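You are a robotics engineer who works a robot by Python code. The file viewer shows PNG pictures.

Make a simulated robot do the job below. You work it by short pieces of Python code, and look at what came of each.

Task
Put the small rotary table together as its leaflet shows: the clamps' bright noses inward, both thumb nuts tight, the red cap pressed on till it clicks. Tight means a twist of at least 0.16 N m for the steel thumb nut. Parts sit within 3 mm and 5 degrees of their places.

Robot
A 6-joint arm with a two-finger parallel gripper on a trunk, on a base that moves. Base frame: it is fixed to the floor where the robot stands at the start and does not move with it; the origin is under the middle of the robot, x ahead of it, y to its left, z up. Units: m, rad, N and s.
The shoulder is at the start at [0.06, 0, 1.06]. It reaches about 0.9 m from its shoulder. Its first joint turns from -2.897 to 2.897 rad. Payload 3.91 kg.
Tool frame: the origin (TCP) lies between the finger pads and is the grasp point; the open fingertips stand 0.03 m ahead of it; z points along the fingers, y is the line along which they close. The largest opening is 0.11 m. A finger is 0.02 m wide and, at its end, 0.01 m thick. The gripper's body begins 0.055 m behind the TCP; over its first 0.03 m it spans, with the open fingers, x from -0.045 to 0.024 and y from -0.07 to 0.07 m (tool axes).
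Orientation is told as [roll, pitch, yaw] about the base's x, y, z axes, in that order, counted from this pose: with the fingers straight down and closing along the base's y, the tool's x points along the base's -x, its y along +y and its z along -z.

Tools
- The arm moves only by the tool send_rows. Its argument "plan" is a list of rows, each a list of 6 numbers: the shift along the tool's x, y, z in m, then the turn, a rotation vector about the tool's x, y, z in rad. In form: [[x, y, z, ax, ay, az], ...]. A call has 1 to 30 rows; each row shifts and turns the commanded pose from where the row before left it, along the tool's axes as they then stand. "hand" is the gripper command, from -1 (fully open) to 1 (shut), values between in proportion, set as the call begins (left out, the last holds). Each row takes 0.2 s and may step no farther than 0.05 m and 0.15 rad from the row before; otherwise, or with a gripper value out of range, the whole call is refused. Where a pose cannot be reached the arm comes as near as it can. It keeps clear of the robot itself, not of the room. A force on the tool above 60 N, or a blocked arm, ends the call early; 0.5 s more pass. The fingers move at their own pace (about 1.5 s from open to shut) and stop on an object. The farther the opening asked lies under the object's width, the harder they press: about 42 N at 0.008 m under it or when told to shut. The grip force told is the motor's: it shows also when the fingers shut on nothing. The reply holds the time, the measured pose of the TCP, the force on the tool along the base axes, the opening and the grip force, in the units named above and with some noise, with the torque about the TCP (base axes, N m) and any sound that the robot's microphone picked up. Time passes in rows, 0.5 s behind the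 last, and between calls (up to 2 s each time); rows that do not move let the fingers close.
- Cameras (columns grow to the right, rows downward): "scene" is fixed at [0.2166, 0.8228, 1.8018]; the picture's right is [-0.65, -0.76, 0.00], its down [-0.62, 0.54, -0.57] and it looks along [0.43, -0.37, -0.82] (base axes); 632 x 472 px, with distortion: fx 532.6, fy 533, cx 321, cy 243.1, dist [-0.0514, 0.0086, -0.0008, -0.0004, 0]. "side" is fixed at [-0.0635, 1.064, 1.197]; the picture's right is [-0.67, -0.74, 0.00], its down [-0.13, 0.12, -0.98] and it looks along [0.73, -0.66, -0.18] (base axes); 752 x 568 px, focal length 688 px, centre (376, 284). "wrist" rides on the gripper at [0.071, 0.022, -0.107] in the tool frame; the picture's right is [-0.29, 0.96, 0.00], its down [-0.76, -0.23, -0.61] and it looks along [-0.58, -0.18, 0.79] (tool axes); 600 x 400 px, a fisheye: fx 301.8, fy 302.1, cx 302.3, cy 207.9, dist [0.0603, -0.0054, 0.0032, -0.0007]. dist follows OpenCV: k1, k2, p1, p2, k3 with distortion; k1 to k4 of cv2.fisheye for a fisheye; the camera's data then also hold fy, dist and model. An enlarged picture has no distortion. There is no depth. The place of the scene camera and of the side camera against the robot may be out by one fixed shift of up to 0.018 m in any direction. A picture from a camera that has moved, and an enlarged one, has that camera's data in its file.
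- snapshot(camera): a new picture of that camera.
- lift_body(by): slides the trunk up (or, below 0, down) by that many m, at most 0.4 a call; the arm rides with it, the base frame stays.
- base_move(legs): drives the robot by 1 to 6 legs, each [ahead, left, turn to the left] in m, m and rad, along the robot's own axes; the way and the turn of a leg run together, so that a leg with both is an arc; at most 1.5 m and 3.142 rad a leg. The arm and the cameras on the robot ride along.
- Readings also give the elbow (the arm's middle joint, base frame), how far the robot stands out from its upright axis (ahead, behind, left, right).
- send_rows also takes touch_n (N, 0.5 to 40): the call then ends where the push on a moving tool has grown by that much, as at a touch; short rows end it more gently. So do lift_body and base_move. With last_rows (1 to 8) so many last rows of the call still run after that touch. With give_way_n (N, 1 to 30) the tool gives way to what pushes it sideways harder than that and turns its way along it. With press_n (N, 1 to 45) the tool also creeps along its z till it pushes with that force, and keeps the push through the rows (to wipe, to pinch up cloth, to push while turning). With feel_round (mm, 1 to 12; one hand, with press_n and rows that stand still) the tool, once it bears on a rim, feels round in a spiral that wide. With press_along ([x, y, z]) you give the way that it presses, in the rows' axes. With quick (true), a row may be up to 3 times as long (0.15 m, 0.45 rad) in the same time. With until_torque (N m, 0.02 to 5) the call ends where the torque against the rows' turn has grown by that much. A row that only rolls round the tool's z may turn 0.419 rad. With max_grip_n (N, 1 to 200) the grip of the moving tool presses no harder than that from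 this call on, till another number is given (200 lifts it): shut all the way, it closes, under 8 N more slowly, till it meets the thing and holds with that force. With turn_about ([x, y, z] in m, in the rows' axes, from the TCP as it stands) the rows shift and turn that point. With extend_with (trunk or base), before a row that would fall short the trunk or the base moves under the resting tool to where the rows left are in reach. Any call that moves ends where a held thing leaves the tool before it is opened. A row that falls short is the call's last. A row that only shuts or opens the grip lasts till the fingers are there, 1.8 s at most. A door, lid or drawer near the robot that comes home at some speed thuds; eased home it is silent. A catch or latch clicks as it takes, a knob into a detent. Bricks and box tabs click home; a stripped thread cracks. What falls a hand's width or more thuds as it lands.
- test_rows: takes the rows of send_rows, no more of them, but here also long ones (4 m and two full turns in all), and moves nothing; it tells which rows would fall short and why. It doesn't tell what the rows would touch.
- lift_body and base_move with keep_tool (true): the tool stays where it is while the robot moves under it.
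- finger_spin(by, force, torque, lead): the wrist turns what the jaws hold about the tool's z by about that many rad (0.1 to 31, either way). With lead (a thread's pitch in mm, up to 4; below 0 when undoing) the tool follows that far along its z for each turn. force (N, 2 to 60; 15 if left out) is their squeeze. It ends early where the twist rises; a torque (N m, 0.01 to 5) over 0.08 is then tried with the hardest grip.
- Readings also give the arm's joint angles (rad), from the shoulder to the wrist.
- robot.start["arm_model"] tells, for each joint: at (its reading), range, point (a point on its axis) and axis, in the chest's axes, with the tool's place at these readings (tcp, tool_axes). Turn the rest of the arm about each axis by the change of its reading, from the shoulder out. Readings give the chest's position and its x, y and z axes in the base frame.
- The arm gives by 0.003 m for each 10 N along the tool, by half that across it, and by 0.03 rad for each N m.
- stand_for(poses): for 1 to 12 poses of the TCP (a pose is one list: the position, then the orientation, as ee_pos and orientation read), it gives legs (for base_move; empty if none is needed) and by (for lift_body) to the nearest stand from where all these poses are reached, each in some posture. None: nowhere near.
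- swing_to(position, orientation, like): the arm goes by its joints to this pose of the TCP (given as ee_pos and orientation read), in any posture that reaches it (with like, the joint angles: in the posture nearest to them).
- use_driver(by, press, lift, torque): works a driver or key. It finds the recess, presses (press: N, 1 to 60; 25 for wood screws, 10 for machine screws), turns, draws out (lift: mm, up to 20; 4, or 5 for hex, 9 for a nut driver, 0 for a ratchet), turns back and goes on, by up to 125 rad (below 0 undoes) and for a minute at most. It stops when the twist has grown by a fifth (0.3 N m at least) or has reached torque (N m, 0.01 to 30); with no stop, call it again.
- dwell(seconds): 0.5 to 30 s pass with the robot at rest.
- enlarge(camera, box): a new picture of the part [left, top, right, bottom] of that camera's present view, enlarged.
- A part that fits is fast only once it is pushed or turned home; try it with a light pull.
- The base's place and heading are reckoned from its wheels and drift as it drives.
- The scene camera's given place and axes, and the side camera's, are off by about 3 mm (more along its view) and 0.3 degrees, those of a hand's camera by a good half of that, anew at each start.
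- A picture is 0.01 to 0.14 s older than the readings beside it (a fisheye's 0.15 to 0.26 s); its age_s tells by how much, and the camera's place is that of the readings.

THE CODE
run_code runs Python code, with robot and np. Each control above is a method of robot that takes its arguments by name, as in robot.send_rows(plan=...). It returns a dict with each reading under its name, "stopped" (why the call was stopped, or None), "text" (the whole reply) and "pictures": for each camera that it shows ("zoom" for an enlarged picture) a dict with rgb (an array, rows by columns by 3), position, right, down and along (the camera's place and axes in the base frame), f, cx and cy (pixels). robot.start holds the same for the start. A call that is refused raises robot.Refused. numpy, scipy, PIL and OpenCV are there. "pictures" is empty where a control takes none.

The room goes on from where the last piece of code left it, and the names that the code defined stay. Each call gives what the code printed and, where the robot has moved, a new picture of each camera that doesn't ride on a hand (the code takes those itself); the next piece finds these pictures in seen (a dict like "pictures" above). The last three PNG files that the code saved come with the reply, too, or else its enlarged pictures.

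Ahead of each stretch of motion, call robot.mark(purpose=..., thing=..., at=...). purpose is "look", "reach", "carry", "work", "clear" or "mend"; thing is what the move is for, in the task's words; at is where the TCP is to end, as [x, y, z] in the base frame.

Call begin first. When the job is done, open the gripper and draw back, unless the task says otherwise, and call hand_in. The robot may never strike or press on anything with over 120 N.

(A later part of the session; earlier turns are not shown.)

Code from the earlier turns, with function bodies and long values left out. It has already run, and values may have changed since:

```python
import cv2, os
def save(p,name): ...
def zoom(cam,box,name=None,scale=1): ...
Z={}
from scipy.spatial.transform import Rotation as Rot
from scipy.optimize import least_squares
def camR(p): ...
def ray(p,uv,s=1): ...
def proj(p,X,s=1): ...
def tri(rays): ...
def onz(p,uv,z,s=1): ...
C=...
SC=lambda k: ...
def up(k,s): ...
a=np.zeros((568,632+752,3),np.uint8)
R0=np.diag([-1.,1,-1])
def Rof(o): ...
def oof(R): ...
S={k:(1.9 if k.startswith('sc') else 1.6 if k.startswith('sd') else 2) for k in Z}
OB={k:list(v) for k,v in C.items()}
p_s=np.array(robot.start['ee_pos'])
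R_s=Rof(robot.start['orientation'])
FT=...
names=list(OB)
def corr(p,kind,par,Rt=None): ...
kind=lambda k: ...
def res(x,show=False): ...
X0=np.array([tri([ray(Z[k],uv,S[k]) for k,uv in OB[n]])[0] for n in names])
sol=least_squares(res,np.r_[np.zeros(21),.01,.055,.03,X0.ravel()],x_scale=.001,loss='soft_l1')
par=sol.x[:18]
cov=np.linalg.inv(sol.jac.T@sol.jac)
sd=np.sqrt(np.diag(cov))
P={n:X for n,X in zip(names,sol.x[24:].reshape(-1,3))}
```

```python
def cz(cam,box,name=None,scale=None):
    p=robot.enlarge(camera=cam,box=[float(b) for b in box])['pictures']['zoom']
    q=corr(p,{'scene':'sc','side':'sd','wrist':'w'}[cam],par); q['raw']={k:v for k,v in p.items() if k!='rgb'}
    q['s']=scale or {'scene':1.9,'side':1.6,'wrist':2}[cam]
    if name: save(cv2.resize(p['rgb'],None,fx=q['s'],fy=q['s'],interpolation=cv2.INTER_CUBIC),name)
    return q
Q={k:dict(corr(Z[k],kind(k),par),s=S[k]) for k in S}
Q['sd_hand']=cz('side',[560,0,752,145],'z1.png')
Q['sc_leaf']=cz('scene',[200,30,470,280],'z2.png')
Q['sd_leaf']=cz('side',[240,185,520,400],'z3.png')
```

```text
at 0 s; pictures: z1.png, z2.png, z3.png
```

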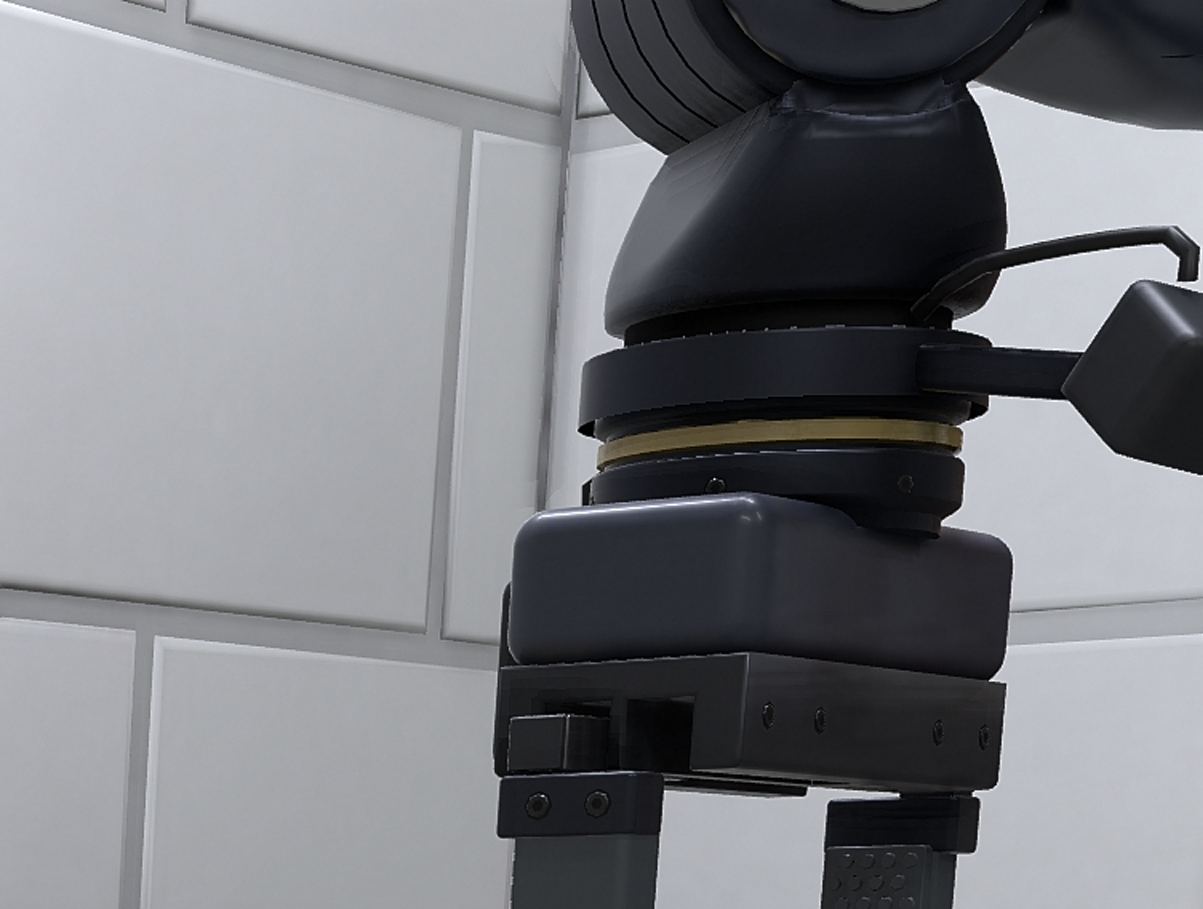

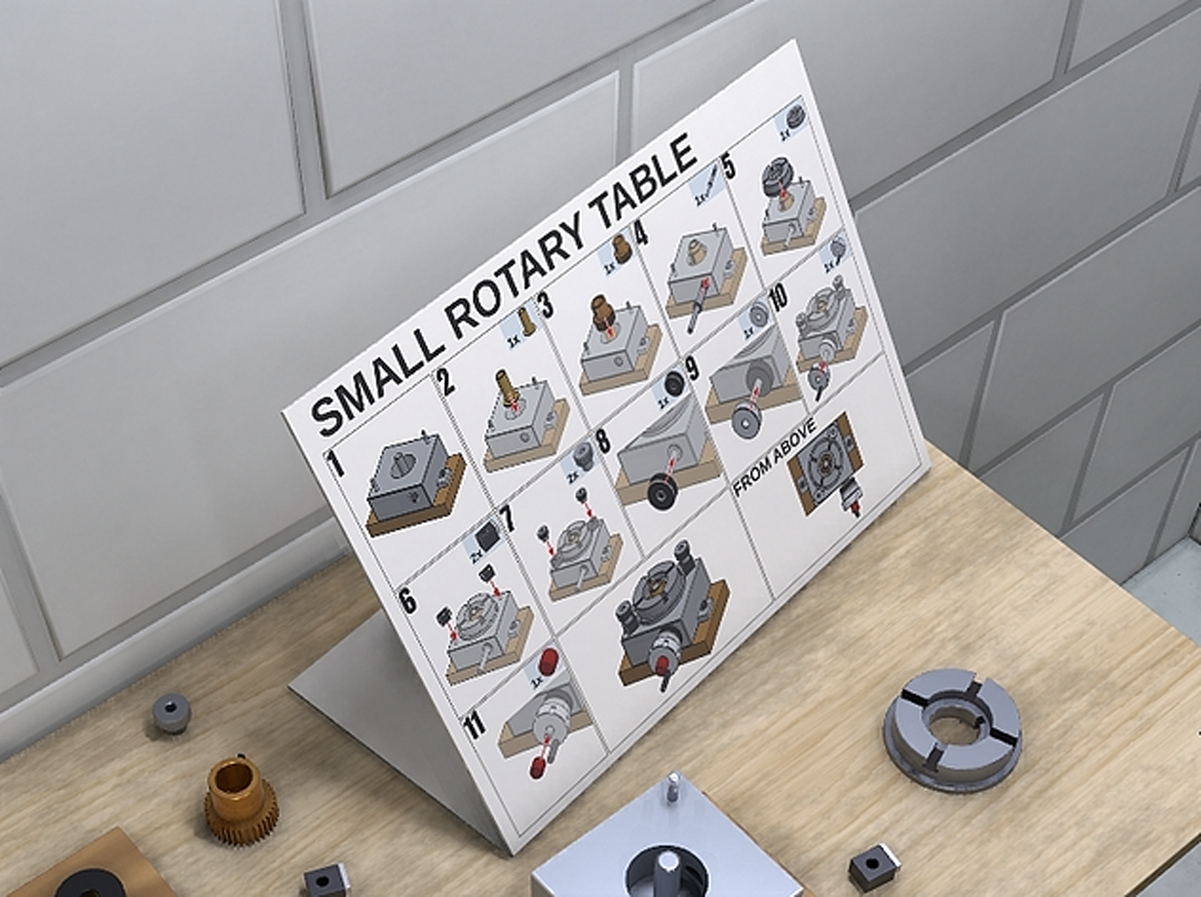

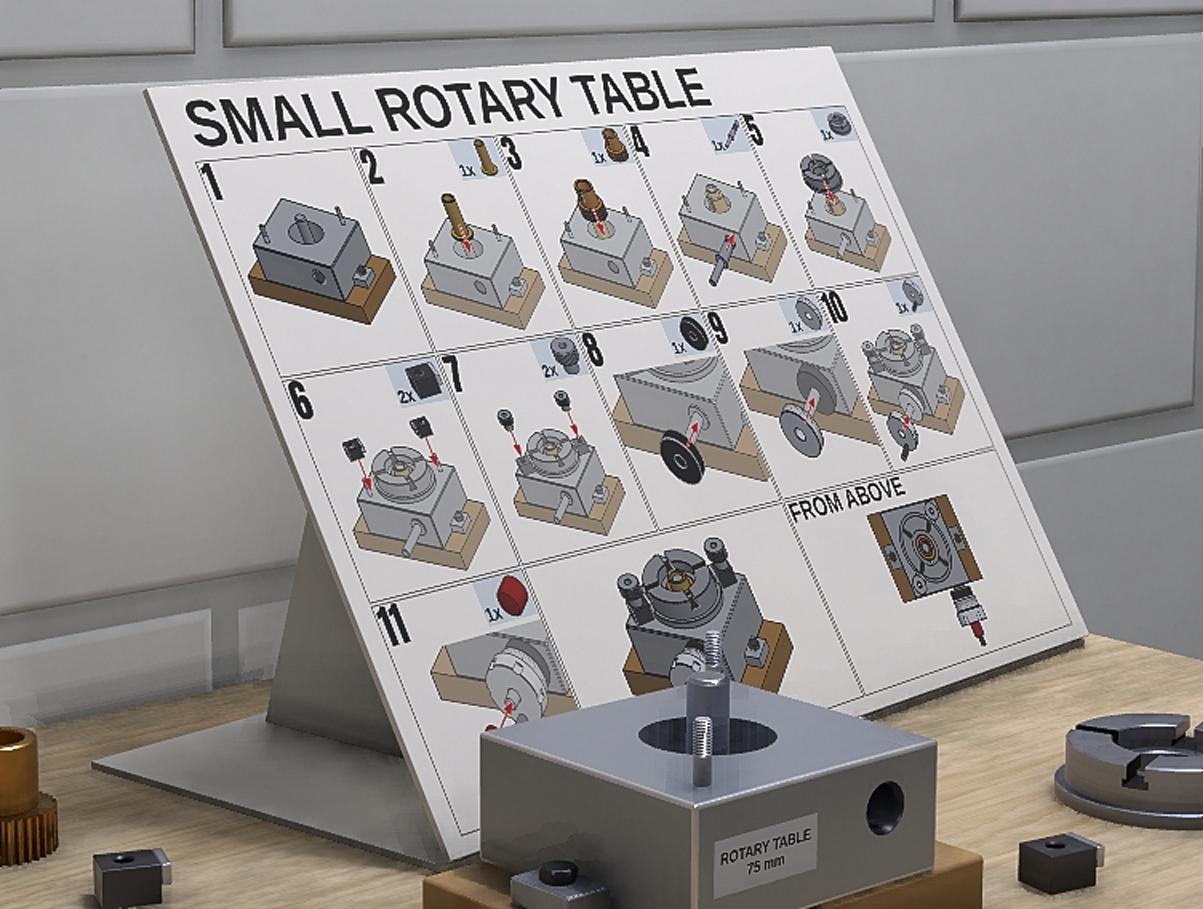

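```python
def T(*obs):
    X,e=tri([ray(Q[k] if isinstance(k,str) else k,uv,(Q[k] if isinstance(k,str) else k)['s']) for k,uv in obs]); return X,np.round(np.array(e)*1e3,2)
def OZ(k,uv,z):
    q=Q[k] if isinstance(k,str) else k
    return onz(q,uv,z,q['s'])
L={}
for n,a,b in [('tl',(285,412),(148,89)),('tr',(794,40),(830,47)),('br',(931,467),(1087,634)),('bl',(513,854),(451,861))]:
    L[n],e=T(('sc_leaf',a),('sd_leaf',b));print(n,L[n],e)
def width(k,u1,u2,v,X):
    q=Q[k]; o,d1=ray(q,(u1,v),q['s']);o,d2=ray(q,(u2,v),q['s'])
    h=lambda d:d[:2]/np.linalg.norm(d[:2])
    ang=np.arccos(h(d1)@h(d2)); return 2*np.linalg.norm((X-o)[:2])*np.sin(ang/2)*1e3
def hgt(k,uv,X,r=0):
    q=Q[k];o,d=ray(q,uv,q['s']);D=np.linalg.norm((X-o)[:2])-r
    return o[2]+d[2]*D/np.linalg.norm(d[:2])
zt=0.8628
print('post d',width('sd_house',563,644,210,P['post']),'pocket',width('sd_house',471,735,287,P['post']),'stud',width('sd_house',576,609,350,P['stud_n']))
print('sleeve od',width('sd_tray',952,1077,520,P['sleeve']),'id',width('sd_tray',967,1060,495,P['sleeve']),'flange',width('sd_tray',920,1126,778,P['sleeve']))
print('gear hub',width('sd_small',397,620,230,P['gear']),'id',width('sd_small',428,586,204,P['gear']),'teeth',width('sd_small',357,672,420,P['gear']),'tooth top z',hgt('sd_small',(512,422),P['gear'],.02)-zt,'top',P['gear'][2]-zt)
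print('nut',width('sd_small',185,347,250,P['nut2']),'neck',width('sd_small',219,317,320,P['nut2']),'knurl bottom',hgt('sd_small',(266,300),P['nut2'],.0115)-zt)
print('black',width('sd_tray',546,745,310,P['black']),'hole',width('sd_tray',618,673,299,P['black']),'dial',width('sd_tray',655,873,375,P['dial']),'wheel',width('sd_tray',771,1041,440,P['wheel']),'hole',width('sd_tray',878,936,431,P['wheel']),'cap',width('sd_tray',434,530,400,P['cap']),'handle',width('sd_tray',972,1019,330,P['handle']))
tab,e=T(('sc_tab',(604,262)),('sd_tab',(652,306)));print('tab',tab,e)
print('tab d',width('sd_tab',359,945,340,tab),'flange',width('sd_tab',325,971,440,tab),'flange top',hgt('sd_tab',(680,520),tab,.041)-zt)
print('bore d',hgt('sd_house',(944,372),P['bore'])-hgt('sd_house',(936,475),P['bore']))
# rectify plan view
p=cz('side',[425,292,490,342])
ex=L['tr']-L['tl'];ex/=np.linalg.norm(ex);ey=L['bl']-L['tl'];ey-=ex*(ey@ex);ey/=np.linalg.norm(ey)
print(np.linalg.norm(L['tr']-L['tl']),np.linalg.norm(L['bl']-L['tl']))
W=np.linalg.norm(L['tr']-L['tl']);H=np.linalg.norm(L['bl']-L['tl'])
uu,vv=np.meshgrid(np.arange(W*.66,W*.92,.0001),np.arange(H*.66,H*.98,.0001))
X=L['tl']+uu[...,None]*ex+vv[...,None]*ey
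uv=proj(p,X.reshape(-1,3)).reshape(*uu.shape,2).astype(np.float32)
save(cv2.remap(p['rgb'],uv[...,0],uv[...,1],cv2.INTER_CUBIC),'z1.png')
```

```text
tl [0.8205 0.4815 1.1247] [0.06 0.06]
tr [0.8727 0.0702 1.1248] [0.31 0.31]
br [0.725  0.0524 0.8686] [0.16 0.16]
bl [0.6745 0.4624 0.8674] [0.11 0.11]
post d 13.660900072825928 pocket 44.62462096328903 stud 5.265774372429014
sleeve od 20.20291437142309 id 15.01638285291259 flange 33.63348801224748
gear hub 29.50542687154987 id 20.89241372467252 teeth 41.864581983059786 tooth top z 0.016123674287047862 top 0.04041640153466408
nut 22.71292897214702 neck 13.762889411892857 knurl bottom 0.010139777399232441
black 39.337372573356554 hole 10.86990290308965 dial 41.45078459392156 wheel 49.18956475279283 hole 10.568104948297007 cap 17.725581848611412 handle 8.7011978630757
tab [0.5653 0.2065 0.8846] [0.06 0.06]
tab d 75.04645285524693 flange 82.90245681447824 flange top 0.005873999563068999
bore d 0.017847071810164872
0.4145652088032799 0.29644131383987715
at 0 s; pictures: z1.png
```

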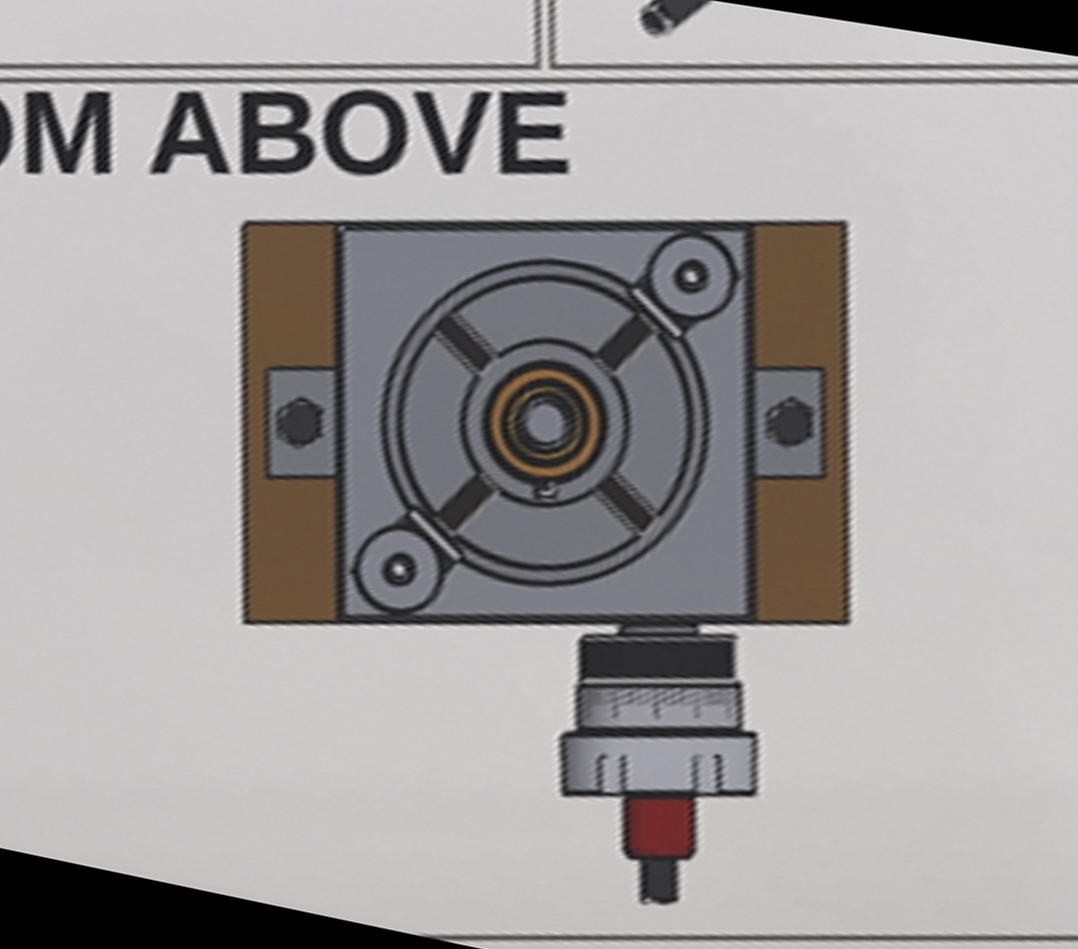

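```python
AM=robot.start['arm_model'];JI=[0,1,3,4,5,6]
qa=np.array(AM['at']);AX=np.array(AM['axis']);PT=np.array(AM['point']);RG=np.array(AM['range'])
def fk(q,pts=False):
    R=np.eye(3);t=np.zeros(3);ax=[];pp=[]
    for j in JI:
        a=AX[j]/np.linalg.norm(AX[j]);ax.append(R@a);pp.append(R@PT[j]+t)
        Rj=Rot.from_rotvec(a*(q[j]-qa[j])).as_matrix()
        t=R@(PT[j]-Rj@PT[j])+t;R=R@Rj
    p=R@np.array(AM['tcp'])+t;Rt=R@np.array(AM['tool_axes']).T
    return (p,Rt,np.array(ax),np.array(pp)) if pts else (p,Rt)
def ik(p,R,q0,chest,hd=0,it=60):
    Rz=Rot.from_euler('z',hd).as_matrix();p=Rz.T@(np.array(p)-chest);R=Rz.T@R;q=np.array(q0,float)
    for i in range(it):
        pc,Rc,ax,pp=fk(q,True)
        e=np.r_[p-pc,Rot.from_matrix(R@Rc.T).as_rotvec()*.3]
        if np.linalg.norm(e)<2e-5:break
        J=np.r_[np.cross(ax,pc-pp).T,ax.T*.3]
        dq=J.T@np.linalg.solve(J@J.T+1e-5*np.eye(6),e)
        dq*=min(1,.3/np.abs(dq).max());q[JI]+=dq
    return q,np.linalg.norm(e)
def margin(q): return min(min(q[j]-RG[j,0],RG[j,1]-q[j]) for j in JI)
def Rdown(yaw): return Rof([0,0,np.radians(yaw)])
Q['w0_legs']=cz('wrist',[400,0,600,130],'z1.png')
Q['w0_legs2']=cz('wrist',[120,0,330,170],'z2.png')
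Q['sd_legs']=cz('side',[30,330,752,568],'z3.png')
```

```text
at 0 s; pictures: z1.png, z2.png, z3.png
```

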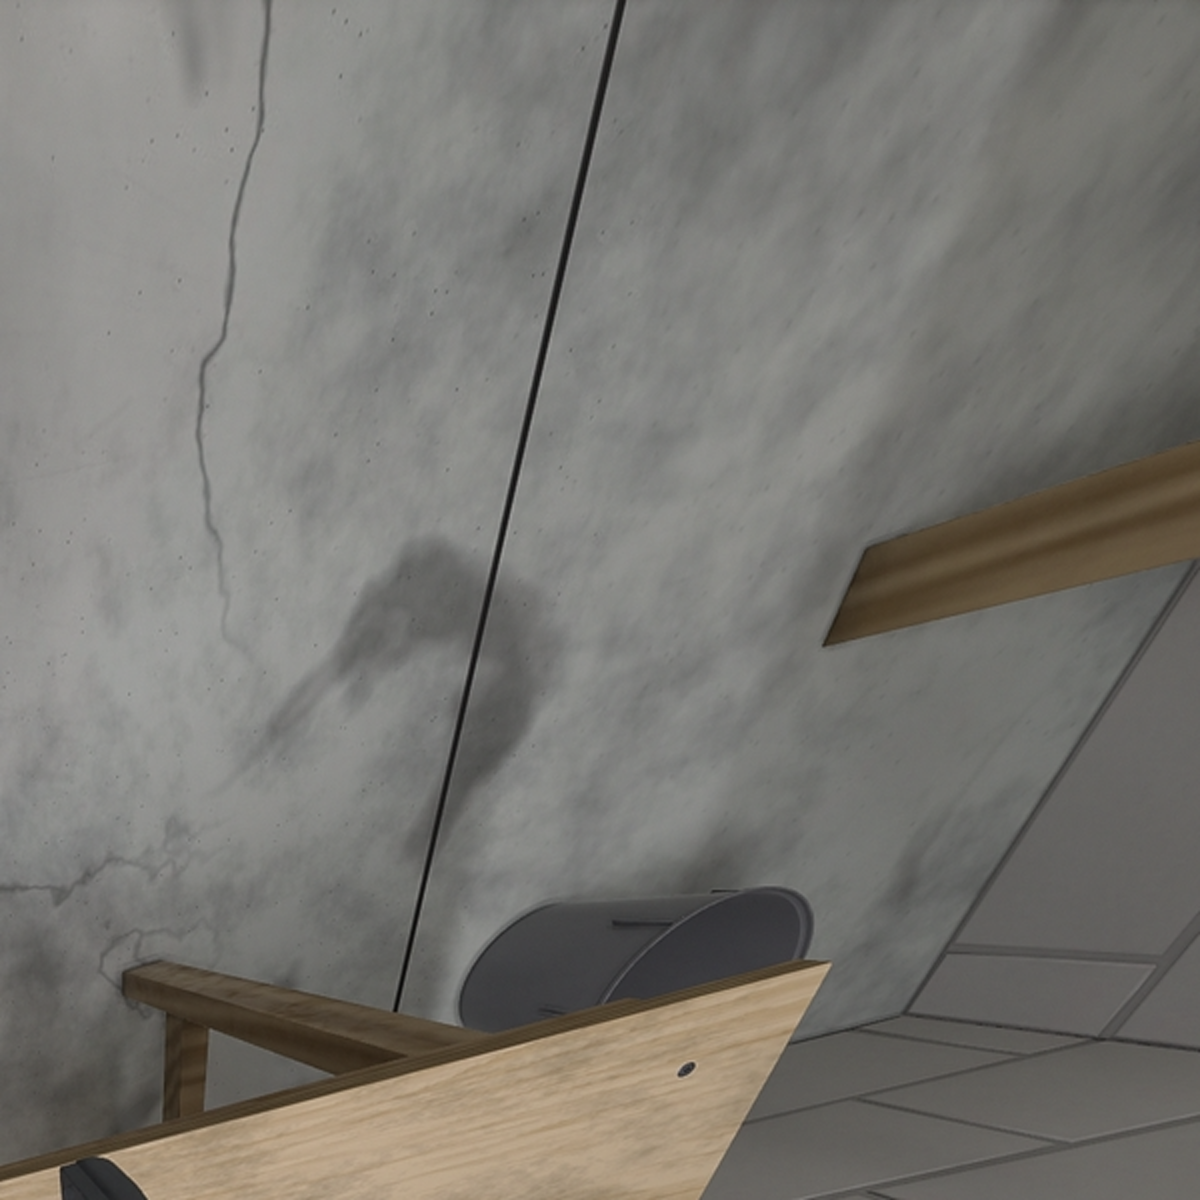

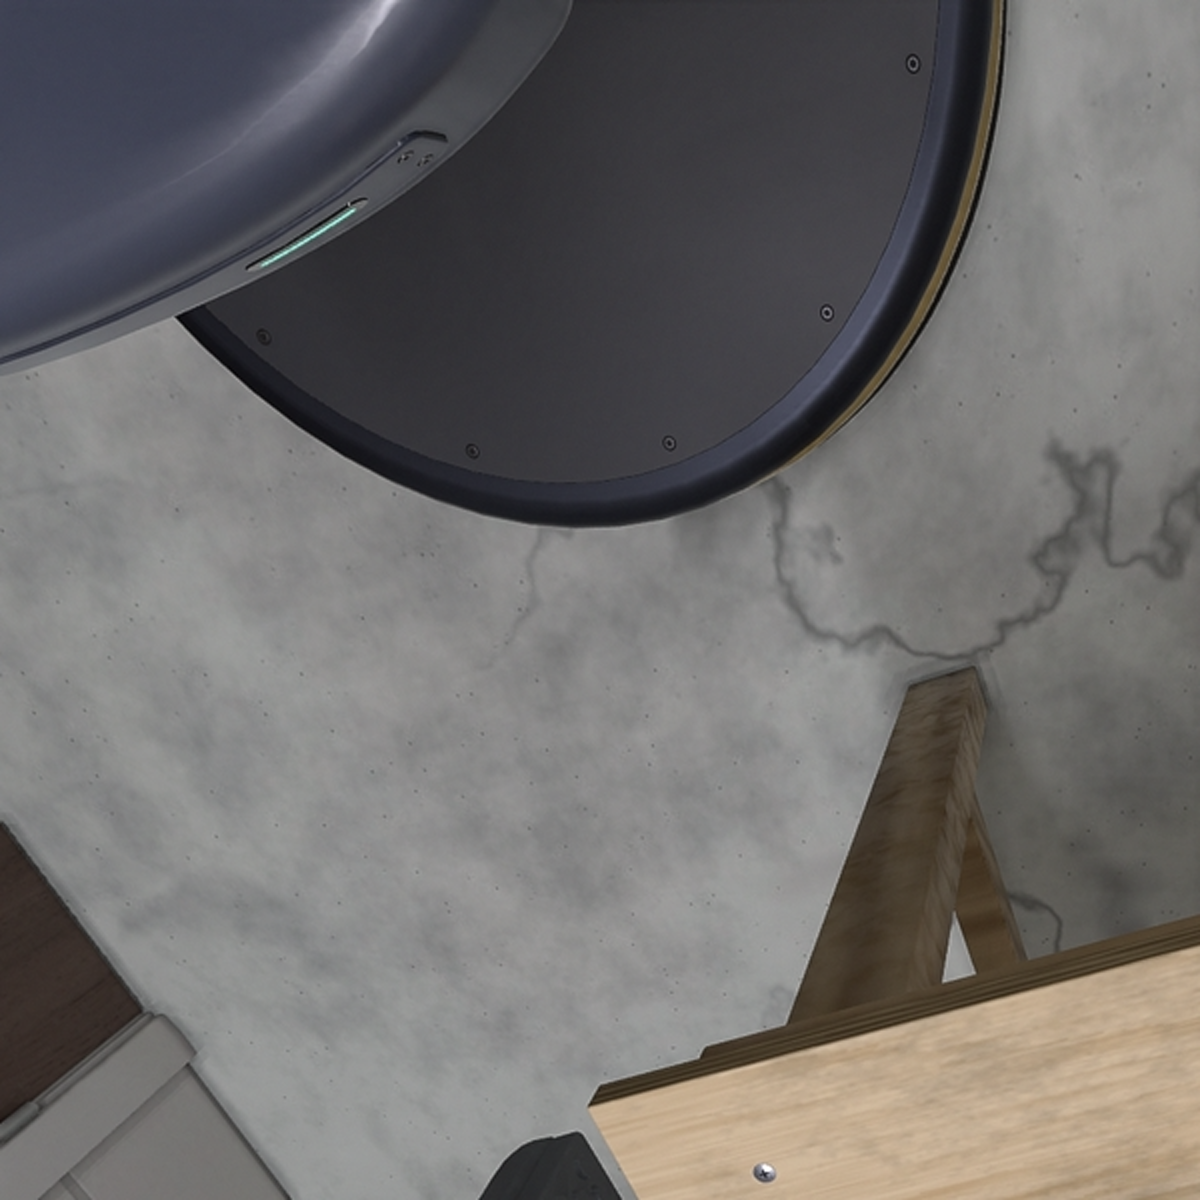

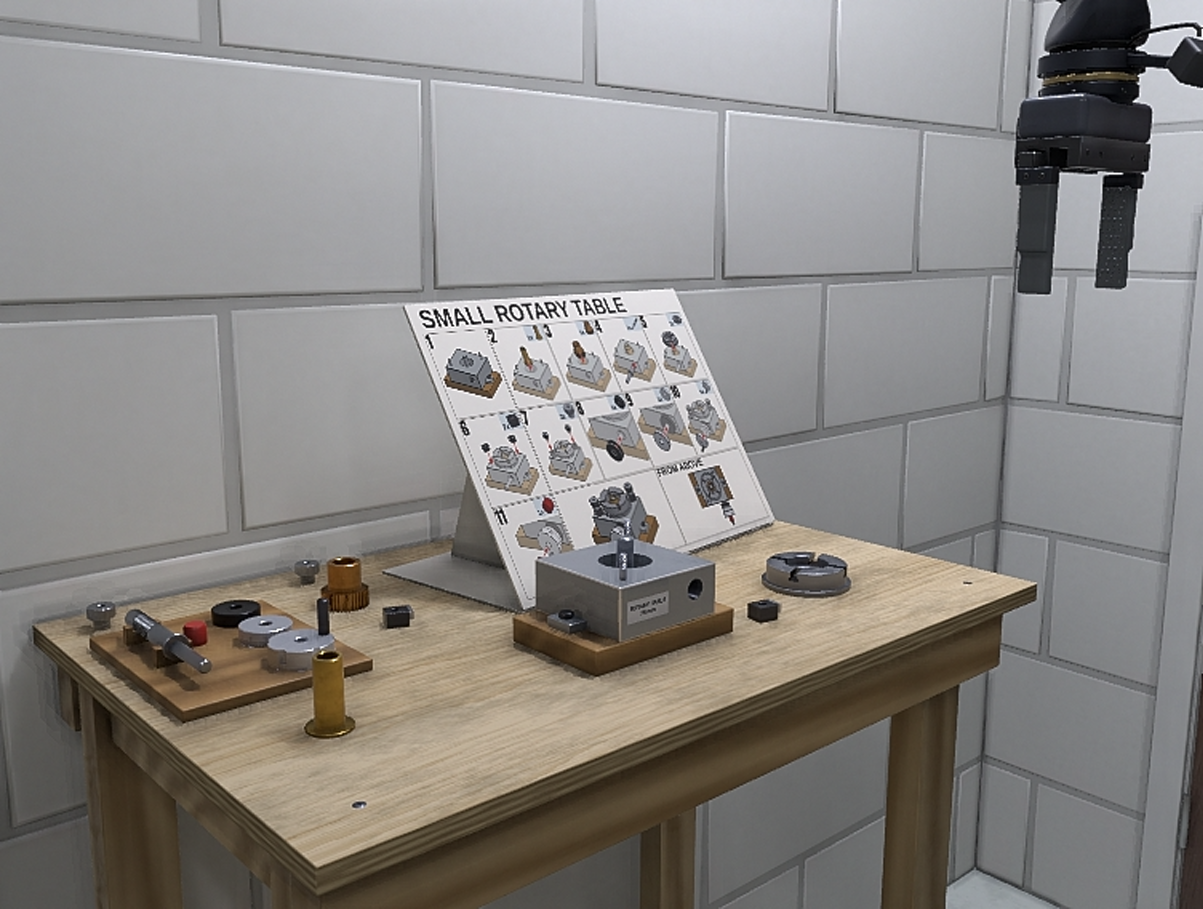

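```python
print('legL',OZ('w0_legs',(124,968),0),OZ('w0_legs',(160,960),0),OZ('w0_legs',(124,995),0))
print('legR',OZ('w0_legs2',(908,686),0),OZ('w0_legs2',(974,666),0))
print('bin',OZ('w0_legs',(460,1005),0),OZ('w0_legs',(530,908),0))
print('other',OZ('w0_legs',(822,646),0),'wall',OZ('w0_legs',(905,1015),0),OZ('w0_fl',(412,445),0))
print('table corners',OZ('sd_legs',(34,626),zt),OZ('sd_legs',(316,869),zt),OZ('sd_legs',(1036,584),zt))
Q['sc_shaft']=cz('scene',[135,285,215,355],'z1.png')
Q['sd_shaft']=cz('side',[85,375,175,440],'z2.png')
Q['sc_gear']=cz('scene',[205,230,265,275],'z3.png')
```

```text
legL [0.4968 0.7214 0.    ] [0.5026 0.7799 0.    ] [0.5383 0.7206 0.    ]
legR [0.488  0.0515 0.    ] [0.4894 0.114  0.    ]
bin [0.7253 1.2836 0.    ] [0.6024 1.353  0.    ]
other [0.3872 1.6302 0.    ] wall [0.9706 2.0379 0.    ] [ 0.9141 -0.8316  0.    ]
table corners [0.9259 0.7897 0.8628] [0.4338 0.7999 0.8628] [0.4206 0.0419 0.8628]
at 0 s; pictures: z1.png, z2.png, z3.png
```

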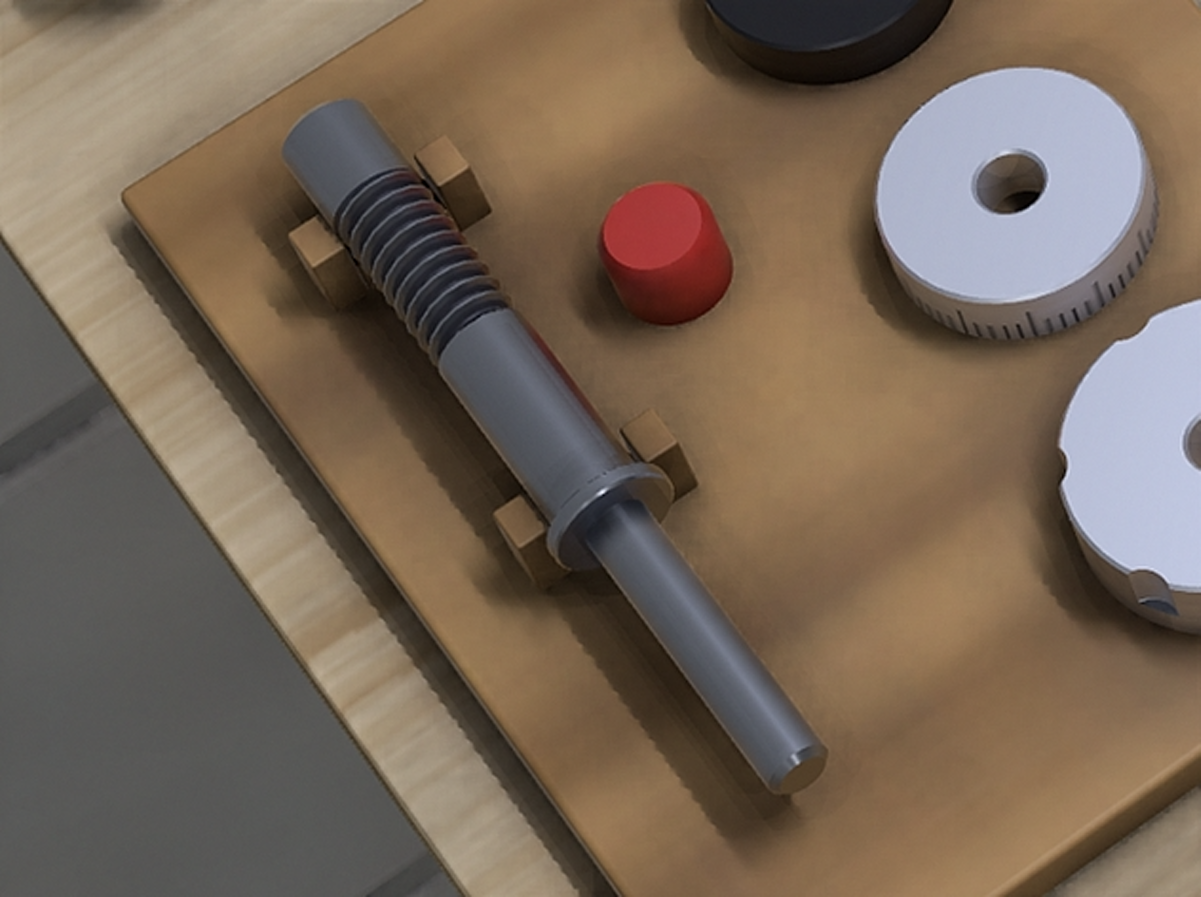

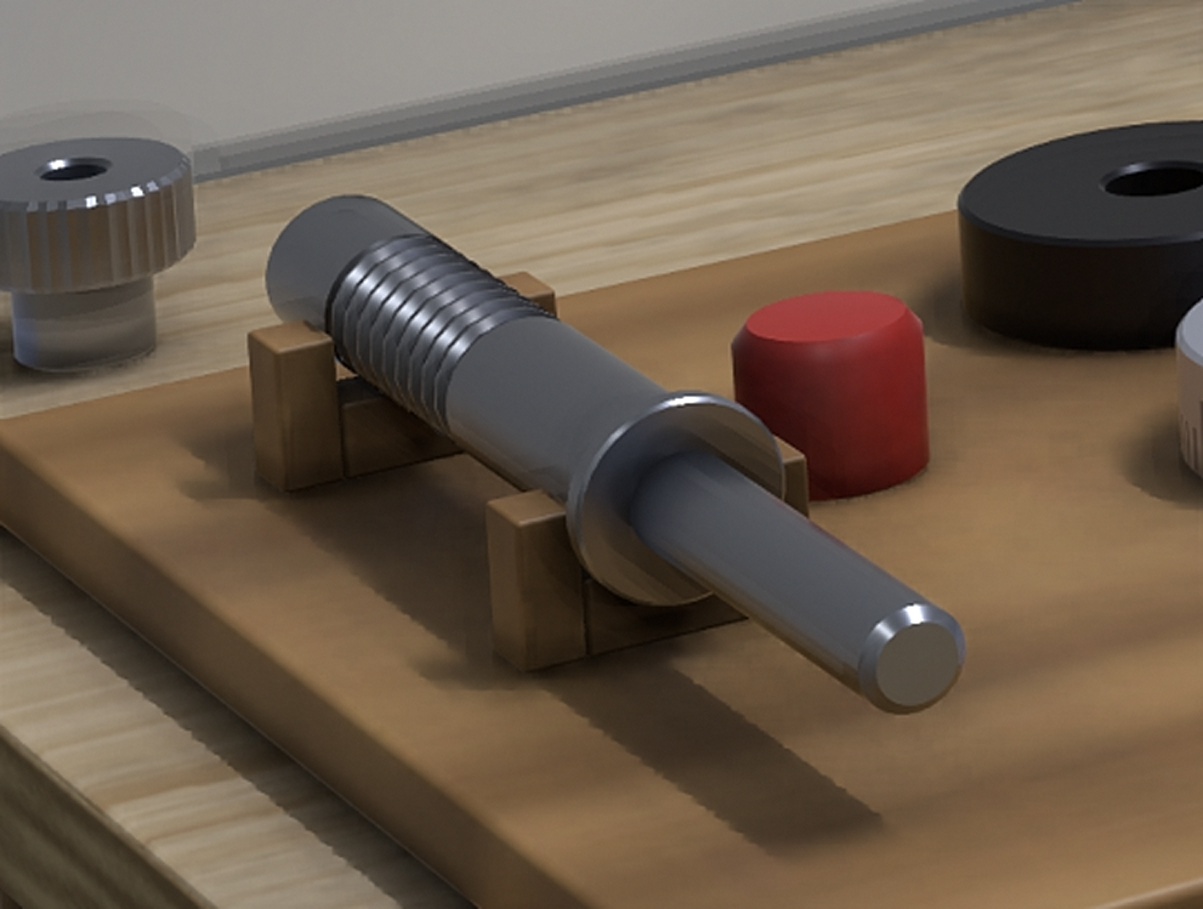

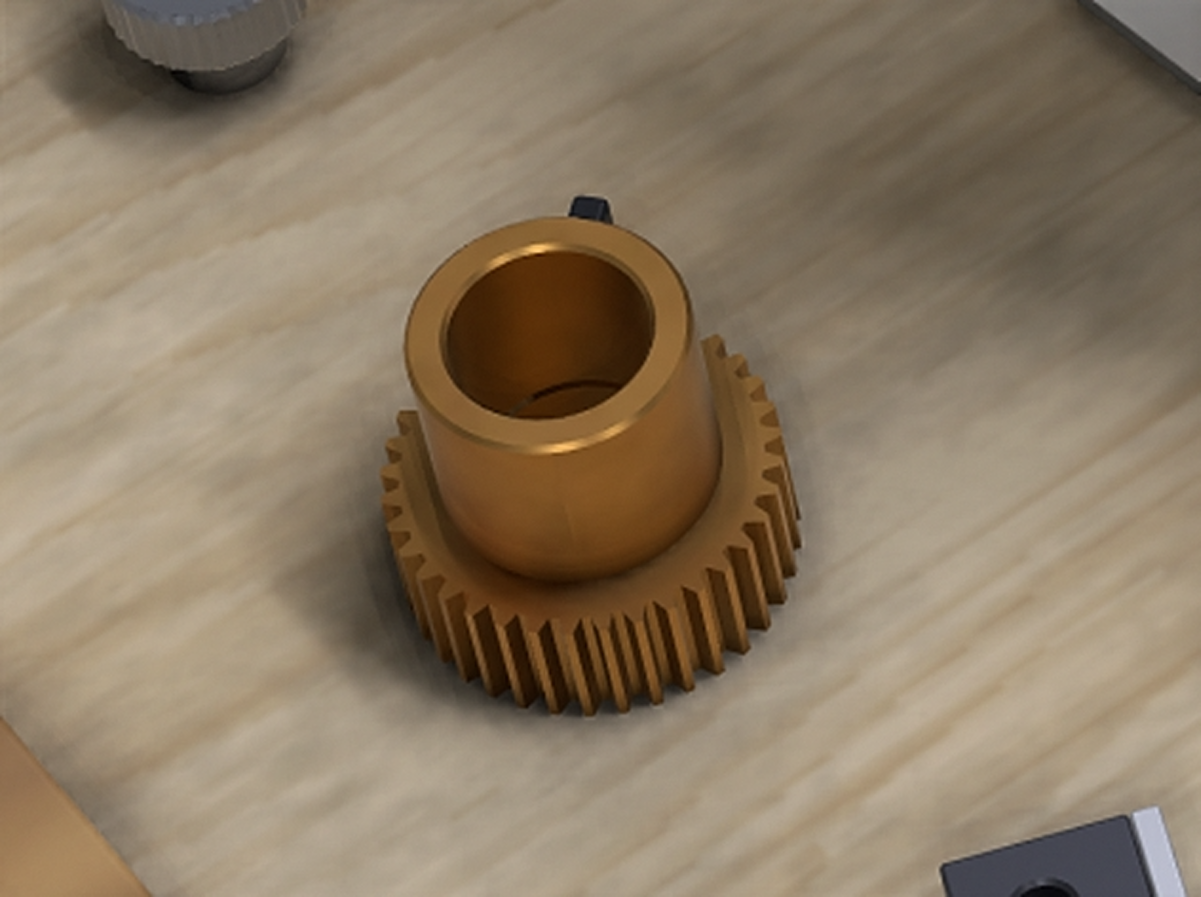

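```python
Q['sc_wall']=cz('scene',[100,20,380,290],'z1.png')
Q['sd_wall']=cz('side',[0,40,470,400],'z2.png')
e1,_=T(('sc_shaft',(803,771)),('sd_shaft',(917,663)));print('shaft end',e1,_)
c1,_=T(('sc_shaft',(614,523)),('sd_shaft',(682,502)));print('collar',c1,_)
f1,_=T(('sc_shaft',(331,143)),('sd_shaft',(342,271)));print('far',f1,_)
for z in [0.9032,0.900,0.897]:
    k=OZ('sc_gear',(589,198),z);c=OZ('sc_gear',(549,333),.9032);d=k-c;print(z,np.hypot(*d[:2]),np.degrees(np.arctan2(d[1],d[0])),c)
```

```text
shaft end [0.6806 0.7475 0.8878] [0.09 0.09]
collar [0.7324 0.747  0.888 ] [0.08 0.08]
far [0.8165 0.7458 0.8882] [0.14 0.14]
0.9032 0.017167292251531286 -49.21615819919587 [0.8014 0.5646 0.9032]
0.9 0.019349769092291254 -46.30732873400179 [0.8014 0.5646 0.9032]
0.897 0.021432145666317005 -44.12337075392639 [0.8014 0.5646 0.9032]
at 0 s; pictures: z1.png, z2.png
```

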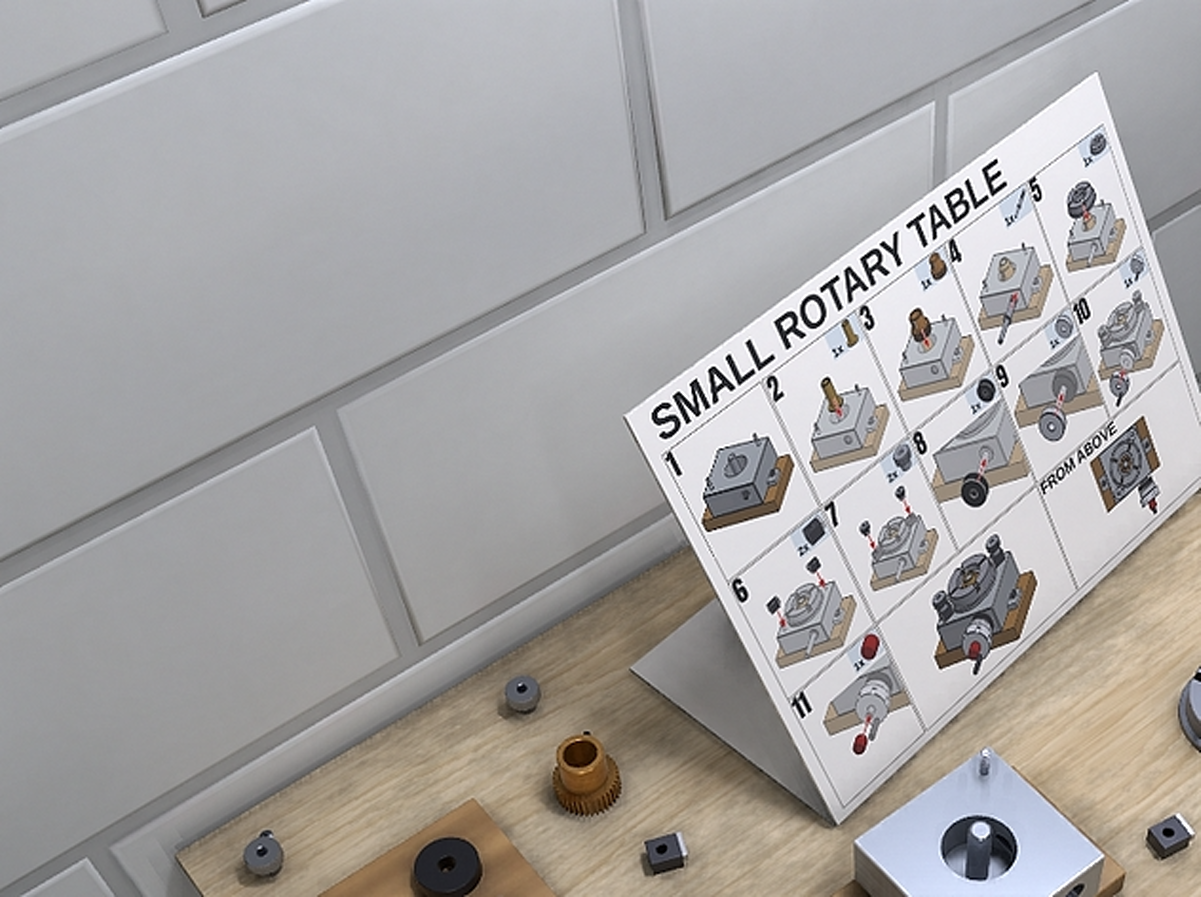

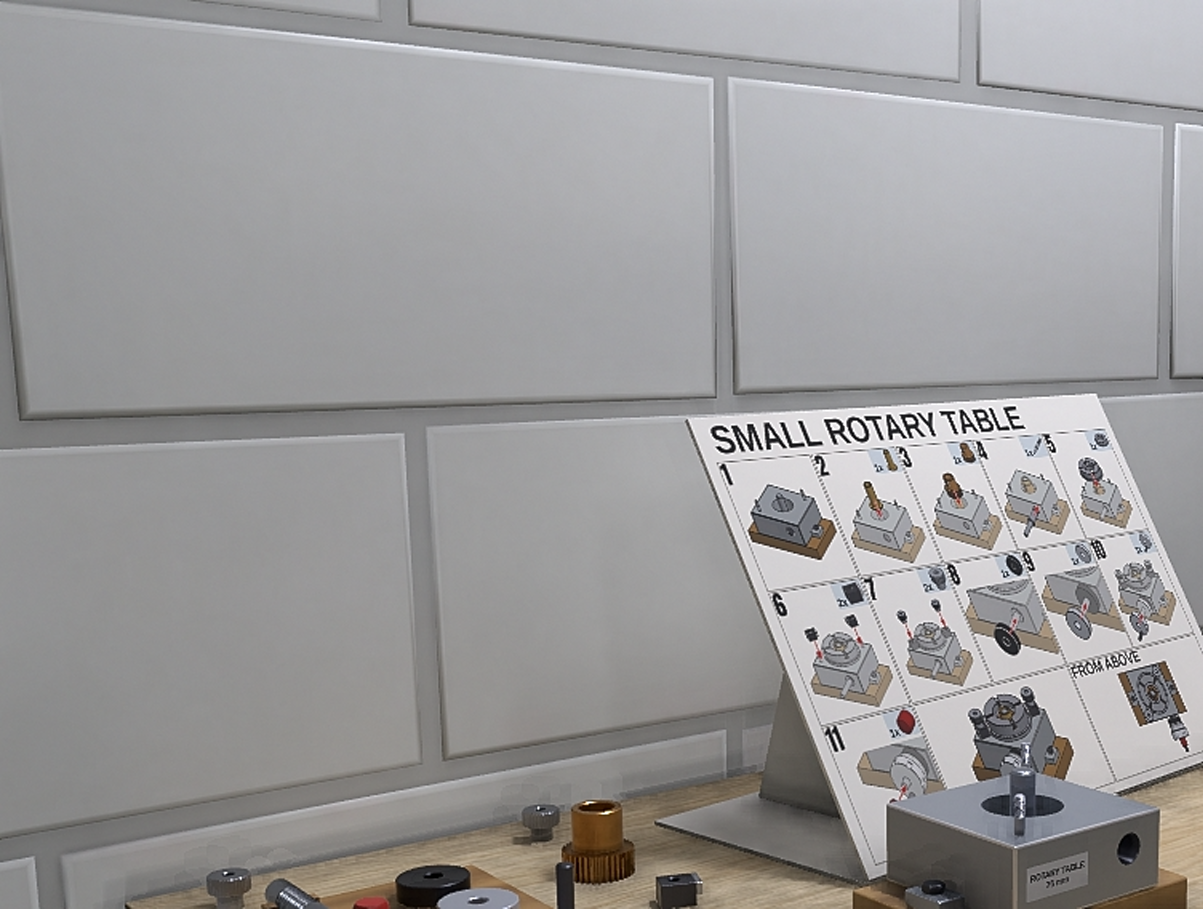

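```python
for a,b in [((315,427),(404,434)),((337,409),(427,427)),((400,657),(421,765)),((421,644),(444,759)),((645,233),(716,398)),((668,218),(735,394))]:
    print(T(('sc_wall',a),('sd_wall',b)))
# keyway of table and clamp directions
tz=0.8846
def ang(d): return np.degrees(np.arctan2(d[1],d[0]))
pts=[OZ('sc_tab',uv,tz) for uv in [(659,128),(692,143),(782,322),(768,348),(547,406),(516,394),(433,200),(444,176)]]
pts=np.array(pts);c=pts.mean(0);print('tab centre',c,[round(ang((pts[i]+pts[i+1])/2-c),1) for i in (0,2,4,6)])
for z in (tz-.008,tz-.010,tz-.012):
    print('keyway',ang(OZ('sc_tab',(683,267),z)-c),np.linalg.norm((OZ('sc_tab',(683,267),z)-c)[:2]))
cz_=0.8767
A=[OZ('sc_small',uv,cz_) for uv in [(746,698),(771,780),(901,745),(877,663)]];print('A',np.array(A),ang(A[2]-A[1]),ang(A[3]-A[0]),np.linalg.norm(A[0]-A[1]),np.linalg.norm(A[2]-A[1]))
B=[OZ('sc_tab',uv,cz_) for uv in [(288,679),(338,744),(438,694),(386,630)]];print('B',np.array(B),ang(B[2]-B[1]),ang(B[3]-B[0]),np.linalg.norm(B[0]-B[1]),np.linalg.norm(B[2]-B[1]))
print('housing yaw',ang(P['h_left']-P['h_near']),ang(P['h_near']-P['h_right'])-90,ang(P['stud_f']-P['stud_n'])+45,'bench',ang(P['scr2']-P['scr1'])-90)
print(np.linalg.norm(P['stud_f']-P['stud_n'])/2)
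```

```text
(array([0.9344, 0.6101, 1.1154]), array([0.32, 0.32]))
(array([0.9349, 0.595 , 1.119 ]), array([0.33, 0.33]))
(array([0.9355, 0.6096, 0.9092]), array([0.11, 0.11]))
(array([0.9348, 0.5942, 0.9105]), array([0.17, 0.17]))
(array([0.9314, 0.3859, 1.1298]), array([0.48, 0.48]))
(array([0.9314, 0.3694, 1.1319]), array([0.06, 0.06]))
tab centre [0.565  0.2065 0.8846] [np.float64(-70.4), np.float64(-160.3), np.float64(110.1), np.float64(17.9)]
keyway -115.5428703323097 0.018550293161741935
keyway -111.79421133622434 0.01952137772740699
keyway -108.41373404138714 0.020567940177093017
A [[0.7384 0.5648 0.8767]
 [0.7225 0.5713 0.8767]
 [0.7136 0.5505 0.8767]
 [0.7293 0.5437 0.8767]] -113.16499393512566 -113.14040821788049 0.017158737935981362 0.022596295345916922
B [[0.5405 0.3224 0.8767]
 [0.5239 0.3258 0.8767]
 [0.5191 0.303  0.8767]
 [0.5359 0.2998 0.8767]] -101.89299583913026 -101.6456526022048 0.01694415425611866 0.023338011792294066
housing yaw -0.5706749876105085 -1.4100268725913452 -1.1271916999005782 bench -1.0570735256986126
0.05348618579071423
at 0 s; pictures: none, as the robot has not moved
```

```python
def rowsfrom(p0,Ra,poses):
    rows=[];p=np.array(p0,float);R=Ra
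    for pn,Rn in poses:
        rows.append([float(v) for v in np.r_[R.T@(np.array(pn)-p),Rot.from_matrix(R.T@Rn).as_rotvec()]]);p=np.array(pn,float);R=Rn
    return rows
for b in [(0.19,0.52),(0.17,0.56)]:
    off=np.array([b[0],b[1],0])
    poses=[(np.array([0.582,0.706,1.0])-off,Rdown(0)),(np.array([0.42,0.409,1.0])-off,Rdown(0)),(np.array([0.42,0.409,0.933])-off,Rdown(0)),(np.array([0.51,0.409,0.933])-off,Rdown(0)),(np.array([0.8835,0.748,0.96])-off,Rdown(0)),(np.array([0.8835,0.748,0.903])-off,Rdown(0)),(np.array([0.8825,0.557,0.903])-off,Rdown(0))]
    r=robot.test_rows(plan=rowsfrom(p_s,R_s,poses));print(b,r['text'])
    q=qa.copy()
    for p,R in poses:
        q,e=ik(p,R,q,np.array([0,0,1.0595]));print(q,round(e,4))
```

```text
(0.19, 0.52) every row is in reach
[-0.5128  0.3924  0.      1.7338 -0.0007  1.0157  0.5132] 0.0
[ 0.5743 -0.0751  0.      2.2489 -0.0008  0.9672 -0.5738] 0.0
[ 0.5745  0.1472  0.      2.3466 -0.0012  0.6472 -0.5736] 0.0
[ 0.4004  0.3267  0.      2.1132 -0.0012  0.7013 -0.3995] 0.0
[-0.3468  1.2643  0.      0.3167 -0.0007  1.5609  0.3467] 0.0
[-0.3467  1.3138  0.      0.3877 -0.0007  1.4403  0.3467] 0.0
[-0.0598  1.155   0.      0.7104 -0.0008  1.2762  0.06  ] 0.0
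(0.17, 0.56) every row is in reach
[-0.3955  0.3933  0.      1.7324 -0.0008  1.0161  0.3959] 0.0
[ 0.6683  0.0437  0.      2.1465 -0.0008  0.9508 -0.6678] 0.0
[ 0.6685  0.24    0.      2.233  -0.0011  0.668  -0.6676] 0.0
[ 0.492   0.3988  0.      2.0043 -0.0011  0.738  -0.4912] 0.0
[-0.2814  1.3065  0.      0.2317 -0.0007  1.6036  0.2813] 0.0
[-0.2814  1.3495  0.      0.3143 -0.0007  1.4779  0.2814] 0.0
[ 0.0032  1.2217  0.      0.5749 -0.0008  1.3449 -0.0031] 0.0
at 0 s; pictures: scene, side
```

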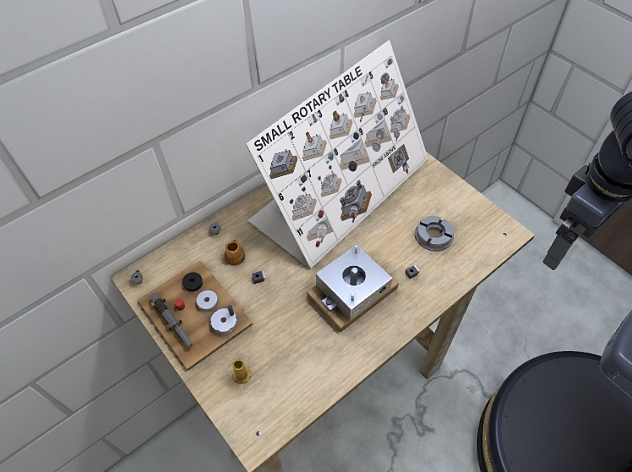

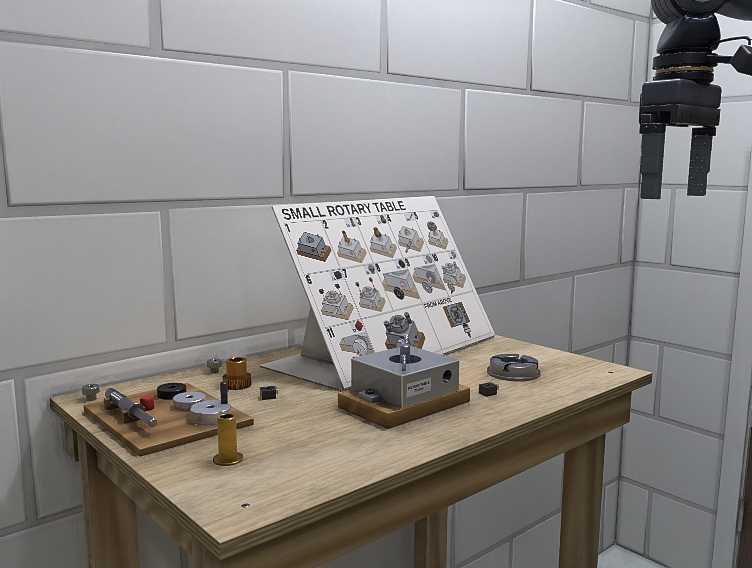

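```python
robot.mark(purpose='reach',thing='brass sleeve',at=[0.582,0.706,0.93])
r=robot.base_move(legs=[[0.195,0.53,0]])
print(r['text'])
s=robot.snapshot(camera='wrist');print(s['text'],s.keys())
save(cv2.resize(s['pictures']['wrist']['rgb'],None,fx=2,fy=2,interpolation=cv2.INTER_CUBIC),'z1.png')
```

```text
t: 3.4
ee_pos: [0.5148, 0.7908, 1.1802]
orientation: [-0.002, 0.001, 0.0]
wrist_force: [-0.8, -0.6, -0.3]
torque: [-0.02, 0.01, -0.01]
finger_gap: 0.11
grasp_force: 0.0
joint angles: [-0.782, 0.129, 0.0, 1.468, 0.0, 1.546, 0.782]
elbow: [0.2758, 0.5536, 1.4242]
trunk travel left (down, up): [-0.5, 0.09]
robot x, y, heading: [0.206, 0.5418, 0.0]
stands out: [0.364, 0.296, 0.319, 0.296]
chest position: [0.2036, 0.5421, 1.059]
chest axes: [[1.0, 0.0006, 0.0], [-0.0006, 1.0, -0.0006], [0.0, 0.0006, 1.0]]
taken dict_keys(['stopped', 'text', 'taken', 'pictures'])
at 3 s; pictures: scene, side, z1.png
```

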